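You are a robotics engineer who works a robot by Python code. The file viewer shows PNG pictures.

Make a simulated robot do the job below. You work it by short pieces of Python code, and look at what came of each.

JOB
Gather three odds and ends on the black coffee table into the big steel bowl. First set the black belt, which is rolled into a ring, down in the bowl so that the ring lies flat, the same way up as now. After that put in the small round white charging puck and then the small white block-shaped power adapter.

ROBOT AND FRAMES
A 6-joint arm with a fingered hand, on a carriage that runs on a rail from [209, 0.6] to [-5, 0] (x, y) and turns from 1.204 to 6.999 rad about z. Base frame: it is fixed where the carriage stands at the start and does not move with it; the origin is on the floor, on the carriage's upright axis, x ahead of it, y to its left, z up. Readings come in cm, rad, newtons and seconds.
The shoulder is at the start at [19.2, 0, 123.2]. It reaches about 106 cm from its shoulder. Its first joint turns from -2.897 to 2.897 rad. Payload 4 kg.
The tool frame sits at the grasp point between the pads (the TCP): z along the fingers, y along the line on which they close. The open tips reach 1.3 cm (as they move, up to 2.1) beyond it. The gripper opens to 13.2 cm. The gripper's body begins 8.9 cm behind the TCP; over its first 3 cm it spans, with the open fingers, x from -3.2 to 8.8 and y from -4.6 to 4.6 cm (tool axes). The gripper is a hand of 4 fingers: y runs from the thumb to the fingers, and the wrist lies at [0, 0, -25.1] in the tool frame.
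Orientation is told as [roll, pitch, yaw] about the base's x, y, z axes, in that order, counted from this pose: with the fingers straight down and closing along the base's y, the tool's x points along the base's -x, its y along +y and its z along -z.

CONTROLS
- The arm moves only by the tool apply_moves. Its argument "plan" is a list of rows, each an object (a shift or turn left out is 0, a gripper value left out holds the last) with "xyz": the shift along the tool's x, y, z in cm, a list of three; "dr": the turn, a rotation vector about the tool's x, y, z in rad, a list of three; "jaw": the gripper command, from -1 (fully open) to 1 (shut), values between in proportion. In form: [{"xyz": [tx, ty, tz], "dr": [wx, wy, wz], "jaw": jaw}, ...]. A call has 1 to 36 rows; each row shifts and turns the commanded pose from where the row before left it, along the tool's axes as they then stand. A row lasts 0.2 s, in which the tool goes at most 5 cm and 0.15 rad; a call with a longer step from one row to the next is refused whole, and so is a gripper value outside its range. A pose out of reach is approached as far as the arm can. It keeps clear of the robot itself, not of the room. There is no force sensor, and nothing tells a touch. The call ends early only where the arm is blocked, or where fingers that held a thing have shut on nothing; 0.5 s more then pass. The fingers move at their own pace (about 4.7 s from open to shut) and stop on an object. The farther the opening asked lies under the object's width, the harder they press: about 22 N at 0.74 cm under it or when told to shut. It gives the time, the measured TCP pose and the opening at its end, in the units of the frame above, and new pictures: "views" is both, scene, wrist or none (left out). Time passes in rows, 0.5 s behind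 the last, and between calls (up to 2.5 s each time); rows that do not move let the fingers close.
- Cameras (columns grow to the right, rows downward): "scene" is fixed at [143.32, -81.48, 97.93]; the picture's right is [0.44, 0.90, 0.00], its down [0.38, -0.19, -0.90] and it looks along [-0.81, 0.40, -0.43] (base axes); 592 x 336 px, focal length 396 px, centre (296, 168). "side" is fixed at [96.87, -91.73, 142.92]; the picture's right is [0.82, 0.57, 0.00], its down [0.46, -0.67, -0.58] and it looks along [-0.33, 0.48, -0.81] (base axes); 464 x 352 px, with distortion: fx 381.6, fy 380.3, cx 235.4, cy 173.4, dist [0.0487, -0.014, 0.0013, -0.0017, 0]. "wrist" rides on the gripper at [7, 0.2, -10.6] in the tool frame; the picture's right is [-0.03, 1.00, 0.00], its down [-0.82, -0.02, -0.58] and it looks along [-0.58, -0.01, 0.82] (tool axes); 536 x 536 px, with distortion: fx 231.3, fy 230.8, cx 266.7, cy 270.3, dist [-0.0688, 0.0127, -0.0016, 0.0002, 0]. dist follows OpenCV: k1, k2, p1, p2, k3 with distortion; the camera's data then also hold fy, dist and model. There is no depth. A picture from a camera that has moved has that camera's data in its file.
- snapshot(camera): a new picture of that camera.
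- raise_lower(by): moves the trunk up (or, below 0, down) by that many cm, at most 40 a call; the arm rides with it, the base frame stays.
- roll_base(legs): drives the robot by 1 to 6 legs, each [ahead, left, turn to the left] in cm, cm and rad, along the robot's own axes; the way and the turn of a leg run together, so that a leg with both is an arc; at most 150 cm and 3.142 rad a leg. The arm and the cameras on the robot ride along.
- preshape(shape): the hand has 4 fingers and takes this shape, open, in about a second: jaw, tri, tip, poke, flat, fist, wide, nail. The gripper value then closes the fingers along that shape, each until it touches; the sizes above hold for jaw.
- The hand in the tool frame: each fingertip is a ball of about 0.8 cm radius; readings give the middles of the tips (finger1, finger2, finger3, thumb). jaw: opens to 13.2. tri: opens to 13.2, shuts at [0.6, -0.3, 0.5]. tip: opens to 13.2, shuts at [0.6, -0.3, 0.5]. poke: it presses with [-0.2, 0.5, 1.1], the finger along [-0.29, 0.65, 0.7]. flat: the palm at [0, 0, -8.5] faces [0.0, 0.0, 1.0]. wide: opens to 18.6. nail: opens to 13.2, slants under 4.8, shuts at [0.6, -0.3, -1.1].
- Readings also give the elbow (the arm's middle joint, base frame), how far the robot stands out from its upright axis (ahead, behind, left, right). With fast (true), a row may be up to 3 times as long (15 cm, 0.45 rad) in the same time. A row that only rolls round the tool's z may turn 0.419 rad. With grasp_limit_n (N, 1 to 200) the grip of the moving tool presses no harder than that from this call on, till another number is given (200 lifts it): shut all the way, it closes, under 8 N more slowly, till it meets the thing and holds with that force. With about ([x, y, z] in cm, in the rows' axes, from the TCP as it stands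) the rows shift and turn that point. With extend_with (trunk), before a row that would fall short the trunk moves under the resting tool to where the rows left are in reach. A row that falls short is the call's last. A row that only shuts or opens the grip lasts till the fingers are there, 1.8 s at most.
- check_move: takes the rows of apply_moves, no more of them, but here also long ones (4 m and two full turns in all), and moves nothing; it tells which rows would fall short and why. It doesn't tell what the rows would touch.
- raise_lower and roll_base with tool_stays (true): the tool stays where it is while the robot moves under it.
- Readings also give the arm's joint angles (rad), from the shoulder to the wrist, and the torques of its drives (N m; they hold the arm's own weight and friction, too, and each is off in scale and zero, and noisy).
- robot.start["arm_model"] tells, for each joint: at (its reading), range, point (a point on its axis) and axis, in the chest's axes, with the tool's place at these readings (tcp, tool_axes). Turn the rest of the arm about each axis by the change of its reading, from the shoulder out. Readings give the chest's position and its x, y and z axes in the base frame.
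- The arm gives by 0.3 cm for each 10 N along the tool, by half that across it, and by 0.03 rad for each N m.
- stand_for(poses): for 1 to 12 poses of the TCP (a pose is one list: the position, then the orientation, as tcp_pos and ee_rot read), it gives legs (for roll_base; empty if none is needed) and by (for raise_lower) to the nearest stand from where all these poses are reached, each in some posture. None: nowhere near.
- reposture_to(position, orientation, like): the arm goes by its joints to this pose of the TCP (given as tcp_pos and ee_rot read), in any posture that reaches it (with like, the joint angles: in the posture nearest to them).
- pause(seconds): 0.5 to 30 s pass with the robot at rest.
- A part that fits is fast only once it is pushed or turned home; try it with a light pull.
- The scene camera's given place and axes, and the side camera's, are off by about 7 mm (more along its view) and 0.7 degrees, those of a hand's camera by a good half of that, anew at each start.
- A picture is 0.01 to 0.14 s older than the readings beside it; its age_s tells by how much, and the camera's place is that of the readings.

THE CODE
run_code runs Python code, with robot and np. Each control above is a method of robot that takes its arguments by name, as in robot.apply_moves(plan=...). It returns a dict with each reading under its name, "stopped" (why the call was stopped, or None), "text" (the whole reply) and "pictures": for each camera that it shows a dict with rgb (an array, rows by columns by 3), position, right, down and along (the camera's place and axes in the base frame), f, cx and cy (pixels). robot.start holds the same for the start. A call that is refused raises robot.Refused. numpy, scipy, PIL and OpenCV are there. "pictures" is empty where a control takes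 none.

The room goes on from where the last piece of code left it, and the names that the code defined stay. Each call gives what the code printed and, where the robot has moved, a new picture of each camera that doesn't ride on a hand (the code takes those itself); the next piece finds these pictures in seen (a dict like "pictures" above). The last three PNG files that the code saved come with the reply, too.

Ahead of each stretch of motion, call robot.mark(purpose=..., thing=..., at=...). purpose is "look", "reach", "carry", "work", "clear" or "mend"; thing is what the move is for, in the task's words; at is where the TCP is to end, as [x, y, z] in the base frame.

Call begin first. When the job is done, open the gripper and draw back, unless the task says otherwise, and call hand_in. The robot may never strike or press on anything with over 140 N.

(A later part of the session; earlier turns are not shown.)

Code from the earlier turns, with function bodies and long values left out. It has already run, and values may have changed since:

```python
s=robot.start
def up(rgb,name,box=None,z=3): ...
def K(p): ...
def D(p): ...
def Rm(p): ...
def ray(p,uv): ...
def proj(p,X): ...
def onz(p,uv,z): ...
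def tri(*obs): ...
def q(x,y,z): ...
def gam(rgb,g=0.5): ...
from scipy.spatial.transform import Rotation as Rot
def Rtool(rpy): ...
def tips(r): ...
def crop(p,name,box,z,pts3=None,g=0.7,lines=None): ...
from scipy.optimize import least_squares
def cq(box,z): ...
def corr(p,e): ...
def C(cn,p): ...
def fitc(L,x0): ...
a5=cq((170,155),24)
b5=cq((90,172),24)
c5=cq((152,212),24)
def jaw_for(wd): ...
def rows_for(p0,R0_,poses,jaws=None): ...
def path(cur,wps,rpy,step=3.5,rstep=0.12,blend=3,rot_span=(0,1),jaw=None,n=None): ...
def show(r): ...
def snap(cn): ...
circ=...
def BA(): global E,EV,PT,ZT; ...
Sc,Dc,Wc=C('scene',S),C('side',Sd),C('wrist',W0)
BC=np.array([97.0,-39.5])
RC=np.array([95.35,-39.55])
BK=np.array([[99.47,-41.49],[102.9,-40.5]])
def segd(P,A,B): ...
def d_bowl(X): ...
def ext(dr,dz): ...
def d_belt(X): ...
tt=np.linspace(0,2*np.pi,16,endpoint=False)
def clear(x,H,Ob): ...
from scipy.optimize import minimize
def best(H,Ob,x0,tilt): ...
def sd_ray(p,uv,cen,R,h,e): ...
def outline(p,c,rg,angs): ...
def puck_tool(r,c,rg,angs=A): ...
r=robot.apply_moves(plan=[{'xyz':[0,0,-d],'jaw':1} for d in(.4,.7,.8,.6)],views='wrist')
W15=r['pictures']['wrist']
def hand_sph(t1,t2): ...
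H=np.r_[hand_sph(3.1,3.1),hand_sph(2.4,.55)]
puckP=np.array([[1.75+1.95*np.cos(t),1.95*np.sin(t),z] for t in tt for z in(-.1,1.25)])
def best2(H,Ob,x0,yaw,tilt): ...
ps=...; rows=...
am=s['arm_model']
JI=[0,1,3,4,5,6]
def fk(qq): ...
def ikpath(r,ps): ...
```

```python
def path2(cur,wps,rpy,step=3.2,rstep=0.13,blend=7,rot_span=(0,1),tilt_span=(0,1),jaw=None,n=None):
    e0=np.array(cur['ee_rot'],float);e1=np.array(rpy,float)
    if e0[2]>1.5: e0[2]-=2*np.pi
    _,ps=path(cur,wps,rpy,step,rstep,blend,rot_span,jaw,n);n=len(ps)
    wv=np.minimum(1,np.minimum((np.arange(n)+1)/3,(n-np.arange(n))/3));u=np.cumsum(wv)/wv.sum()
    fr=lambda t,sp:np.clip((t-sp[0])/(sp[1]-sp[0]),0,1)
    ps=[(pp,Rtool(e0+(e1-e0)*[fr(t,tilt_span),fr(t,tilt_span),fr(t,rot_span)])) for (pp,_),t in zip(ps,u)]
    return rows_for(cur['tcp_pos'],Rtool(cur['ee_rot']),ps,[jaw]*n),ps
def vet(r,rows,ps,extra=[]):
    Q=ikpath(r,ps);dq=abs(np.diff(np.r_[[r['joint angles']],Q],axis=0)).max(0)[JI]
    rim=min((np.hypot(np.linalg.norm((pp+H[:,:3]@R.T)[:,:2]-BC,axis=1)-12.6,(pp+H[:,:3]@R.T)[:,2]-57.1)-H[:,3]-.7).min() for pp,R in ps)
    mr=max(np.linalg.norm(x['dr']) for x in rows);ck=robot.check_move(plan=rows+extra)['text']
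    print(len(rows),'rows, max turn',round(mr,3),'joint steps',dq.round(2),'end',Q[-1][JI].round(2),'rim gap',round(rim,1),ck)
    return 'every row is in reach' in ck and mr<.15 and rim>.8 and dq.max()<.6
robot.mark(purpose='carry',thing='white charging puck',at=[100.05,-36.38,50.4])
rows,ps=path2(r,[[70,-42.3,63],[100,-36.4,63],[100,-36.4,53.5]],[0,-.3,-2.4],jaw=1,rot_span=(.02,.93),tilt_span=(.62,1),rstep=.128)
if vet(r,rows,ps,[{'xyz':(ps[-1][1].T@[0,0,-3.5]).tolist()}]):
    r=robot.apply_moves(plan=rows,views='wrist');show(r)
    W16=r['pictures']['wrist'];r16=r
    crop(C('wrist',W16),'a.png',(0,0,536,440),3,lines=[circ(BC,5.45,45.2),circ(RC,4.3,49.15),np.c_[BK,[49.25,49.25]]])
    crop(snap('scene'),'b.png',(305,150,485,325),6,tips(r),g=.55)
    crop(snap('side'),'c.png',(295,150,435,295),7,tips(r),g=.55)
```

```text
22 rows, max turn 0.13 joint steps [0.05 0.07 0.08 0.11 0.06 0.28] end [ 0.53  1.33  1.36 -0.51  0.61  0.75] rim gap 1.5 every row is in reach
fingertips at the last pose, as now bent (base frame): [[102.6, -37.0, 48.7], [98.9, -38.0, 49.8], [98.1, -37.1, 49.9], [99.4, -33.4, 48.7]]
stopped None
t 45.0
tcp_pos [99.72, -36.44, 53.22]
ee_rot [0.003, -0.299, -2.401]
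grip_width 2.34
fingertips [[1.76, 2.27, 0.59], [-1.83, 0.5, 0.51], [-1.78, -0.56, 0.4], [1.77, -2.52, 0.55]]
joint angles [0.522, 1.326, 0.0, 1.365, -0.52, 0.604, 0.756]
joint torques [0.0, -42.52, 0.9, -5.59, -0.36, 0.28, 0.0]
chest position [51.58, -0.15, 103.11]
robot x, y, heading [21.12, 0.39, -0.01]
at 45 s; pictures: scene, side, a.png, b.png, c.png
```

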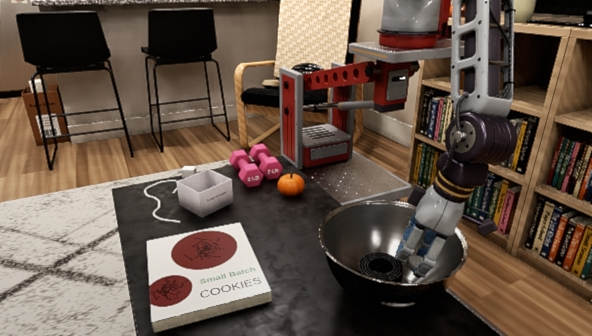

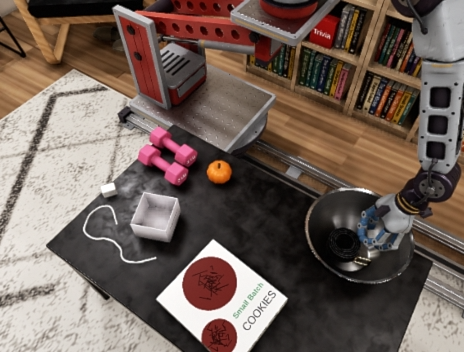

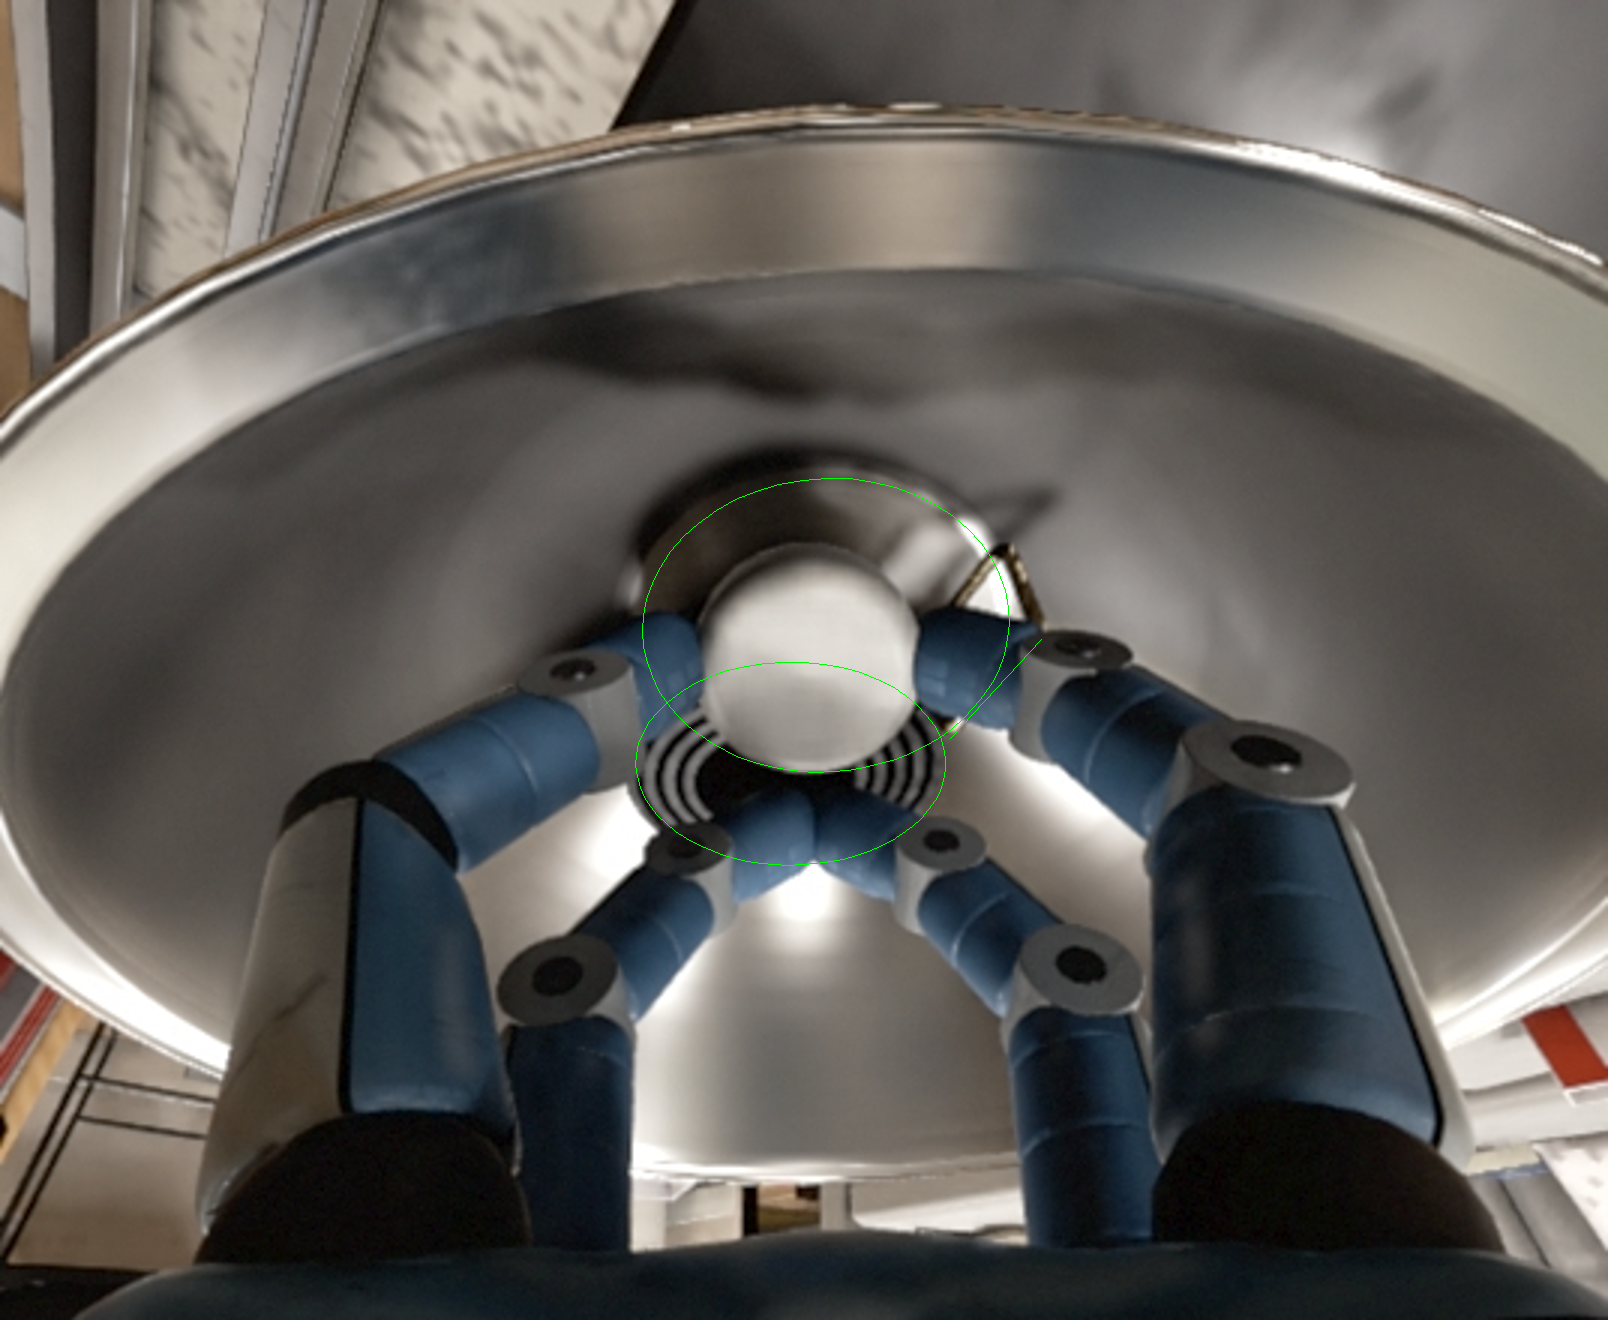

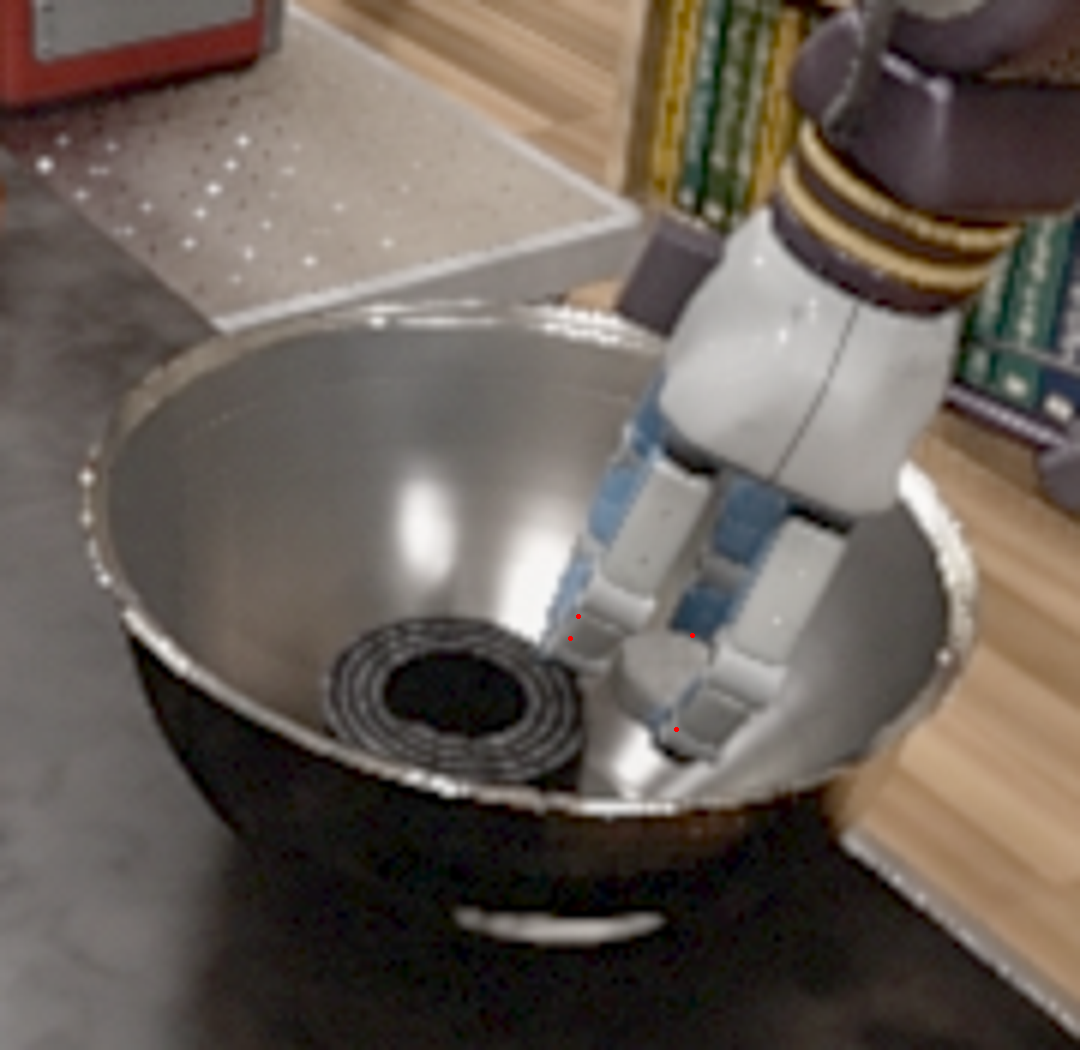

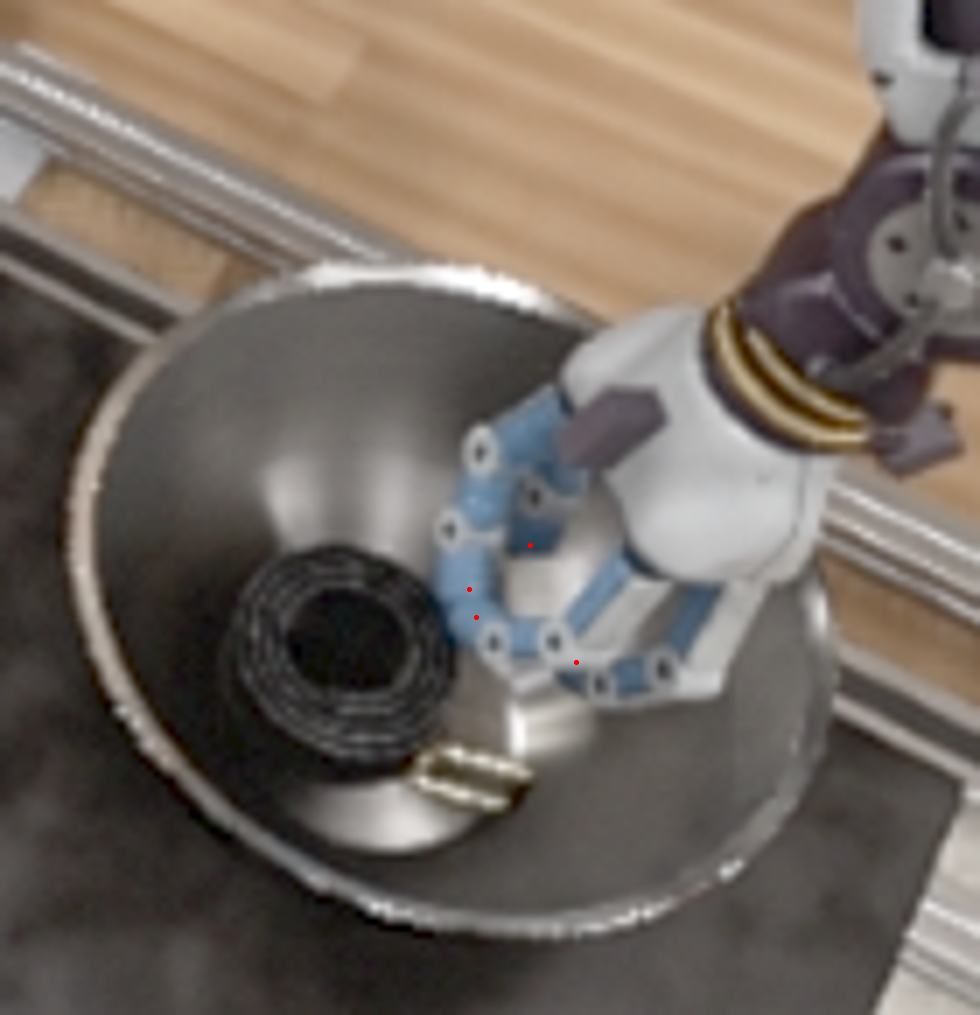

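```python
prof=np.array([[0,45.4],[5.3,45.4],[6,45.95],[7,47.0],[8,48.1],[9,49.45],[10,51.05],[10.7,52.8],[11.2,54.6],[11.9,57.2],[12.8,57.6],[13.25,57.6]])
def d_bowl(X):
    P=np.c_[np.linalg.norm(X[:,:2]-BC,axis=1),X[:,2]]
    d=np.min([segd(P,prof[i],prof[i+1]) for i in range(len(prof)-1)],0)
    return d*np.where((P[:,1]>np.interp(P[:,0],*prof.T))|(P[:,0]>13.25),1,-1)
for tilt in(-.1,-.15,-.2):
    x,cl=best2(H,puckP,np.array([100,-36.4,50.9]),-2.4,tilt);pc=x+Rtool([0,tilt,-2.4])@[1.75,0,.57]
    print(tilt,x,cl,pc.round(2),np.linalg.norm(pc[:2]-BC).round(2))
tg=[100.3,-36.35,50.65];cl=clear(np.r_[tg,-2.4,-.15],H,puckP);print(cl)
if cl.min()>.1:
    robot.mark(purpose='carry',thing='white charging puck',at=tg)
    rows,ps=path2(r,[tg],[0,-.15,-2.4],jaw=1,n=5)
    r=robot.apply_moves(plan=rows,views='wrist');show(r)
    W17=r['pictures']['wrist'];r17=r
    print(clear(np.r_[r['tcp_pos'],-2.4,-.15],H,puckP))
    crop(C('wrist',W17),'a.png',(0,0,536,440),3,lines=[circ(BC,5.45,45.2),circ(RC,4.3,49.15)])
    crop(snap('scene'),'b.png',(305,150,505,325),6,tips(r),g=.55)
    crop(snap('side'),'c.png',(295,150,435,295),7,tips(r),g=.55)
```

```text
-0.1 [100.   -36.4   50.69] [0.67 0.3  0.69 1.03] [101.24 -35.26  49.95] 6.0
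-0.15 [100.   -36.4   50.72] [0.25 0.42 0.67 0.99] [101.21 -35.29  49.89] 5.96
-0.2 [100.82 -36.    50.99] [0.25 0.81 0.1  1.89] [102.   -34.92  50.08] 6.78
[0.1849065  0.3546031  0.42626952 1.23972733]
stopped None
t 46.3
tcp_pos [100.34, -36.3, 50.74]
ee_rot [-0.001, -0.148, -2.399]
grip_width 2.28
fingertips [[1.76, 2.27, 0.59], [-1.83, 0.5, 0.51], [-1.78, -0.56, 0.4], [1.77, -2.52, 0.55]]
joint angles [0.572, 1.358, 0.0, 1.354, -0.311, 0.485, 0.531]
joint torques [-1.03, -42.1, 0.76, -5.36, -0.04, 0.08, -0.01]
chest position [51.57, -0.15, 103.11]
robot x, y, heading [21.12, 0.39, -0.01]
[0.2749065  0.4446031  0.42890677 1.31899876]
at 46 s; pictures: scene, side, a.png, b.png, c.png
```

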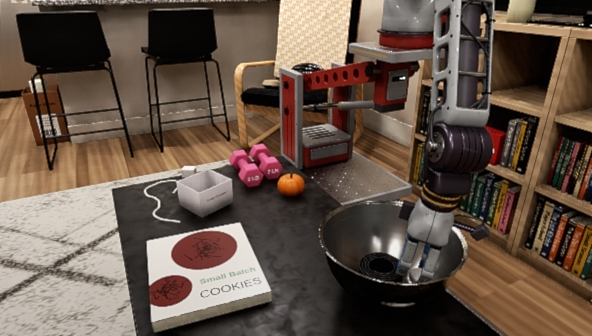

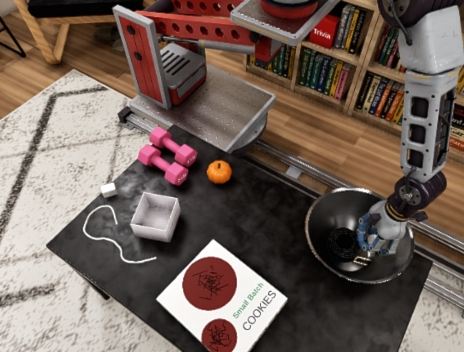

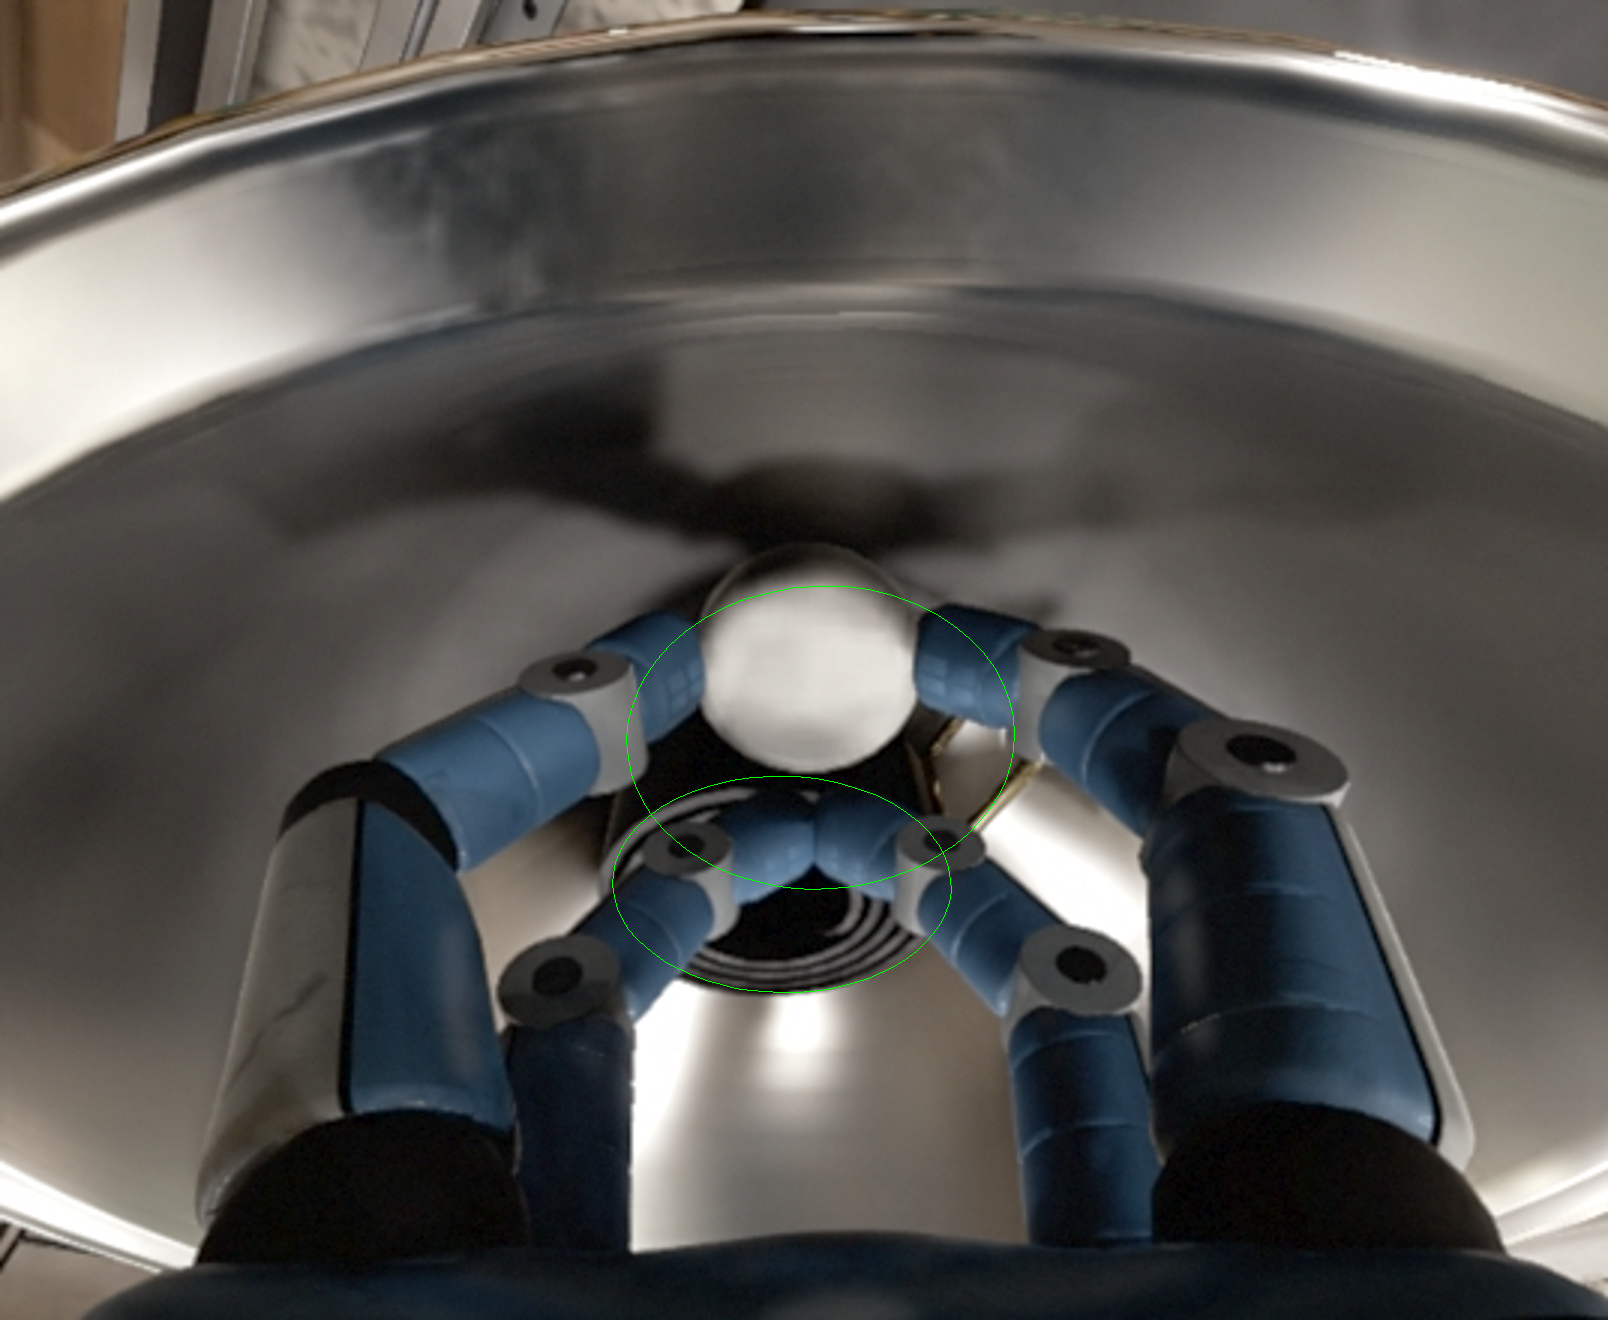

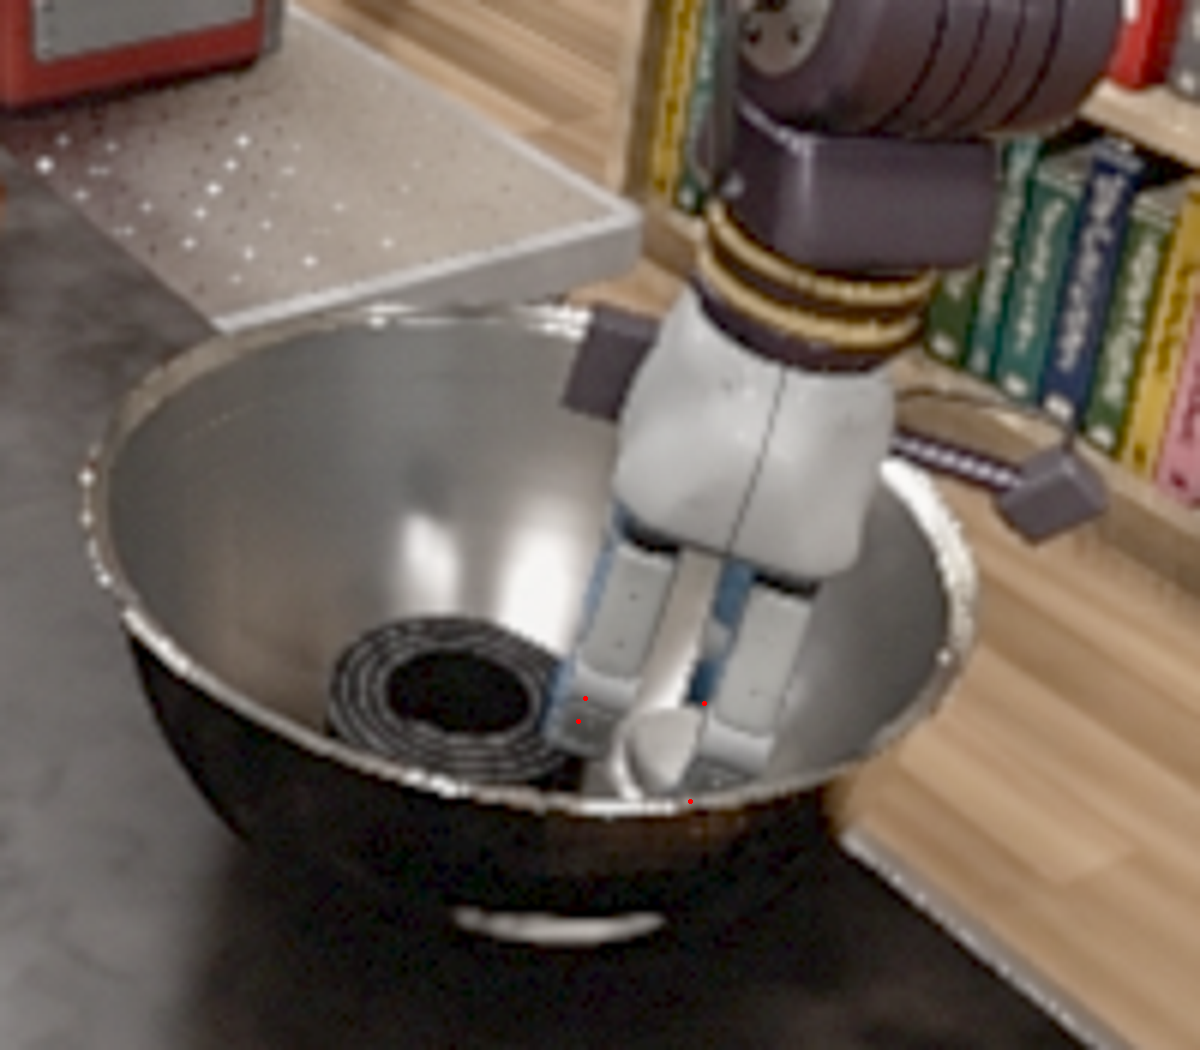

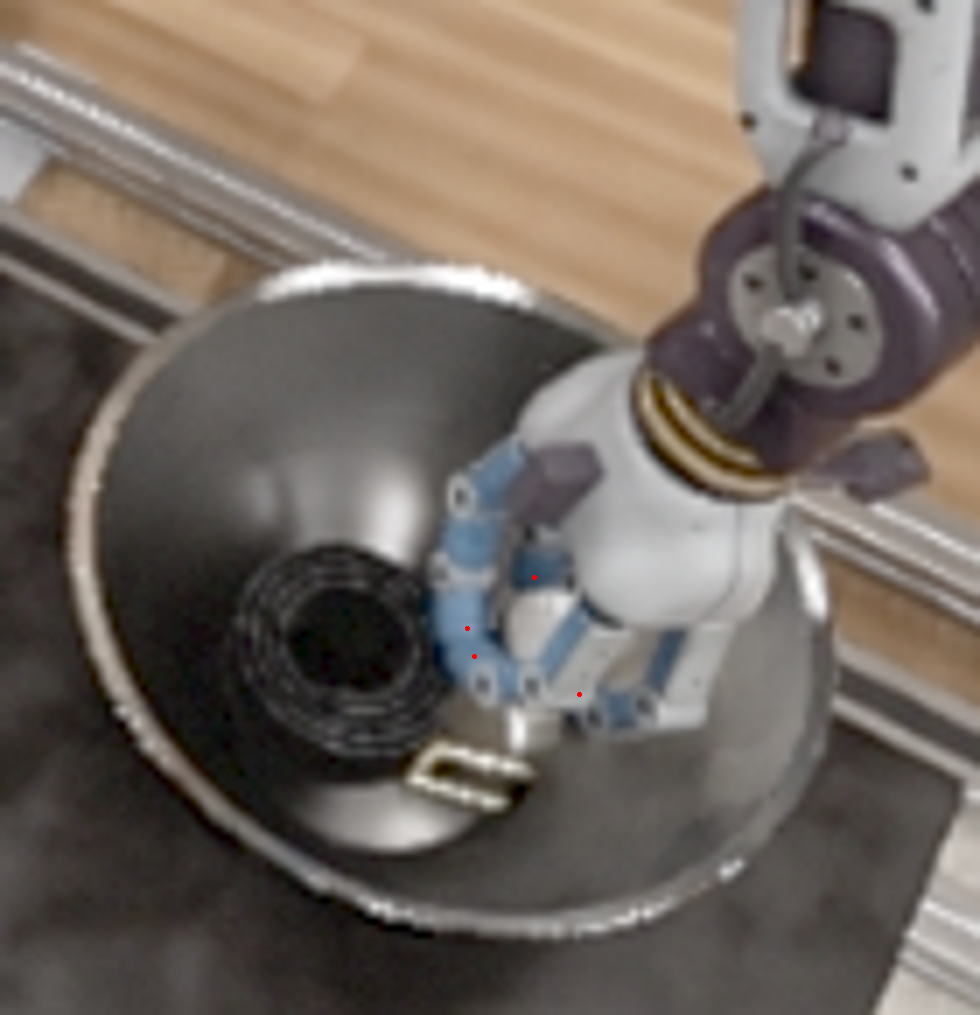

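```python
AD=np.array([tri((Sc,a5(*sa)),(Dc,b5(*sb)),(Wc,c5(*sc)))[0] for sa,sb,sc in [((345,262),(260,345),(305,292)),((625,268),(568,255),(712,500)),((558,362),(607,420),(610,735)),((275,355),(305,510),(195,525))]])
AC=AD.mean(0);print('adapter',AC)
robot.mark(purpose='clear',thing='white charging puck',at=[100.1,-36.5,55])
j=jaw_for(4.5)
rows,ps=path2(r,[[100.1,-36.5,55]],[0,0,-2.4],jaw=j,n=4)
r=robot.apply_moves(plan=[{'jaw':j}]+rows,views='wrist');show(r)
W18=r['pictures']['wrist'];r18=r
crop(C('wrist',W18),'a.png',(0,0,536,440),3,lines=[circ(BC,5.45,45.2),circ(RC,4.3,49.15)])
crop(snap('scene'),'b.png',(305,150,505,325),6,g=.55)
```

```text
adapter [ 29.6775 -61.7075  47.97  ]
stopped None
t 48.7
tcp_pos [100.27, -36.36, 54.94]
ee_rot [-0.004, 0.0, -2.4]
grip_width 4.54
fingertips [[1.78, 3.04, 0.45], [-1.77, 2.99, 0.45], [-1.72, -2.95, 0.48], [1.77, -3.14, 0.45]]
joint angles [0.634, 1.251, 0.0, 1.461, -0.003, 0.433, 0.192]
joint torques [-0.68, -40.21, 0.9, -6.1, 0.06, 0.18, 0.01]
chest position [51.58, -0.15, 103.11]
robot x, y, heading [21.12, 0.39, -0.01]
at 49 s; pictures: scene, side, a.png, b.png
```

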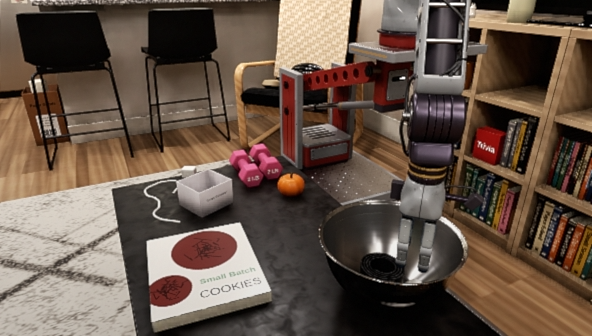

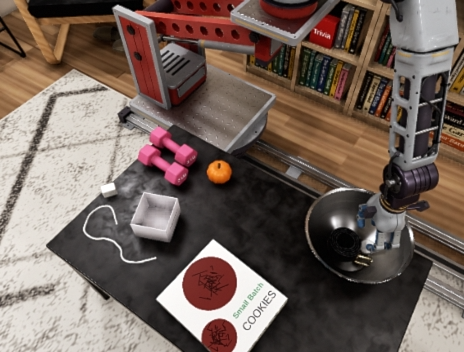

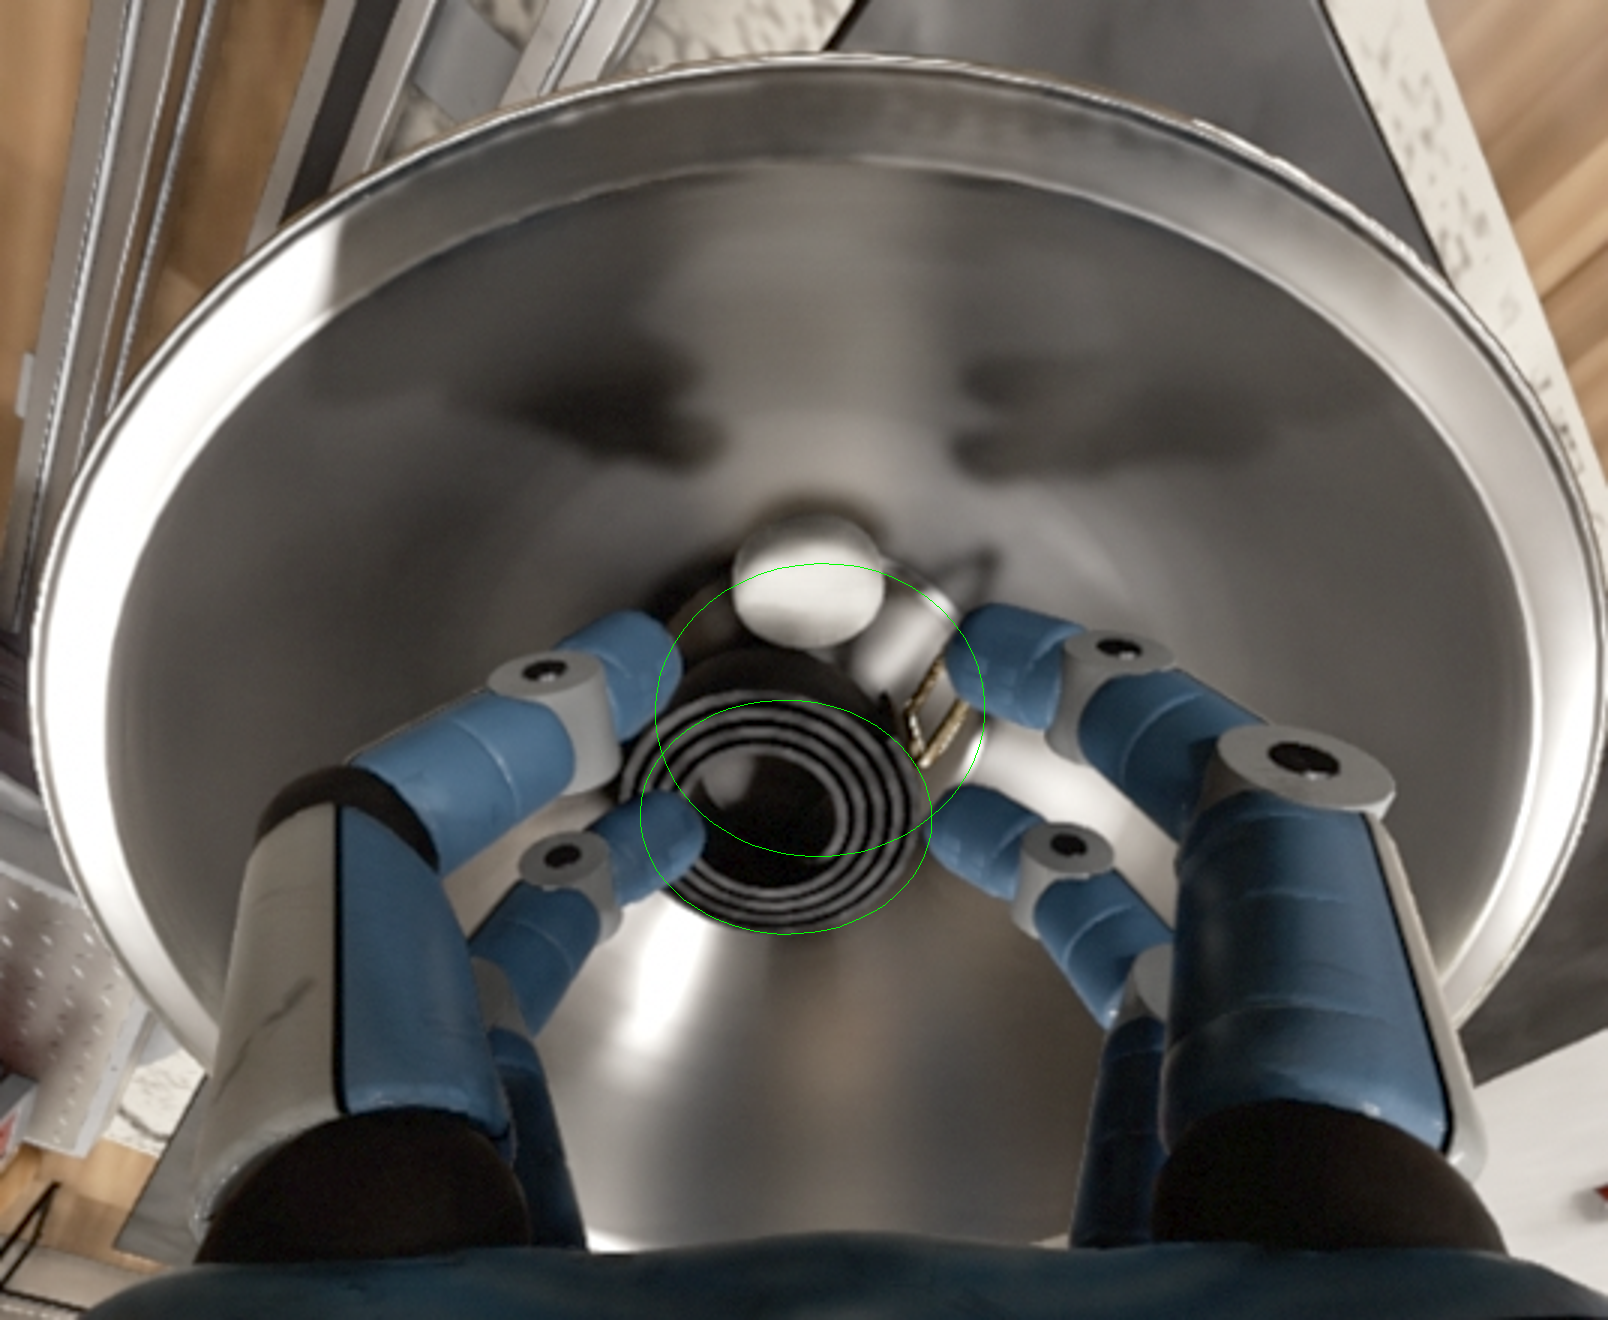

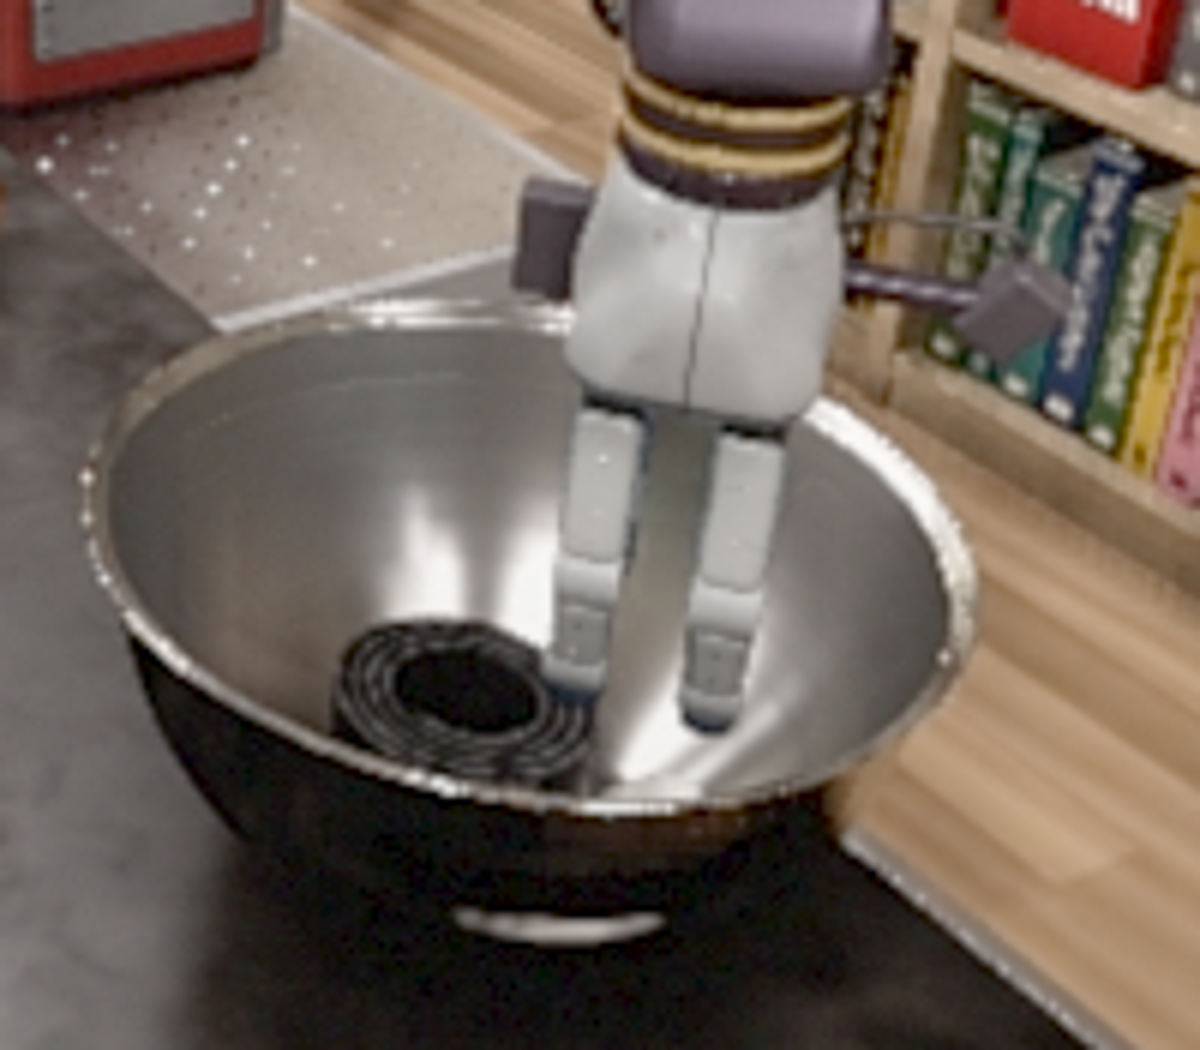

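```python
ya=-2.16;tx=Rtool([0,0,ya])[:,0]
G=np.r_[AC[:2]-1.8*tx[:2],47.4]
robot.mark(purpose='reach',thing='white power adapter',at=G.round(2).tolist())
rows,ps=path2(r,[[100,-36.5,63],[78,-44.5,63],[G[0],G[1],59.5],[G[0],G[1],52.5]],[0,0,ya],jaw=jaw_for(4.8),step=4.2,blend=6)
print([p.round(1).tolist() for p,_ in ps])
if vet(r,rows,ps,[{'xyz':[0,0,5.5]}]):
    r=robot.apply_moves(plan=rows,views='wrist');show(r)
    W19=r['pictures']['wrist'];r19=r
    crop(C('wrist',W19),'a.png',(170,130,370,330),6,lines=[np.r_[AD,AD[:1]]],g=1.5)
    S19=snap('scene');D19=snap('side')
    crop(S19,'b.png',(345,240,420,295),16,g=.5)
    crop(D19,'c.png',(295,175,435,295),9,g=.55)
```

```text
[[100.2, -36.4, 56.3], [100.1, -36.4, 59.1], [98.0, -37.2, 62.4], [94.1, -38.6, 63.0], [90.2, -40.1, 63.0], [86.2, -41.5, 63.0], [82.3, -42.9, 63.0], [78.4, -44.4, 62.9], [74.4, -45.9, 62.7], [70.5, -47.3, 62.5], [66.6, -48.8, 62.2], [62.7, -50.3, 61.9], [58.8, -51.8, 61.6], [54.9, -53.3, 61.4], [51.0, -54.7, 61.1], [47.1, -56.2, 60.8], [43.2, -57.7, 60.5], [39.2, -59.2, 60.2], [35.3, -60.7, 60.0], [31.5, -62.1, 59.4], [28.7, -63.2, 56.7], [28.7, -63.2, 53.9], [28.7, -63.2, 52.5]]
23 rows, max turn 0.011 joint steps [0.08 0.09 0.12 0.   0.06 0.09] end [ 1.92  1.4   1.14  0.    0.6  -1.33] rim gap 2.9 every row is in reach
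fingertips at the last pose, as now bent (base frame): [[32.2, -63.4, 46.6], [30.1, -66.3, 46.6], [25.1, -63.0, 46.6], [27.0, -59.9, 46.6]]
stopped None
t 53.7
tcp_pos [28.64, -63.42, 52.71]
ee_rot [0.0, -0.004, -2.16]
grip_width 4.76
fingertips [[1.75, 3.28, 0.53], [-1.8, 3.22, 0.5], [-1.77, -3.17, 0.49], [1.79, -3.23, 0.56]]
joint angles [1.913, 1.4, 0.0, 1.136, 0.002, 0.602, -1.332]
joint torques [-0.81, -44.21, 0.66, -7.09, -0.12, 0.01, 0.02]
chest position [51.58, -0.15, 103.11]
robot x, y, heading [21.12, 0.39, -0.01]
at 54 s; pictures: scene, side, a.png, b.png, c.png
```

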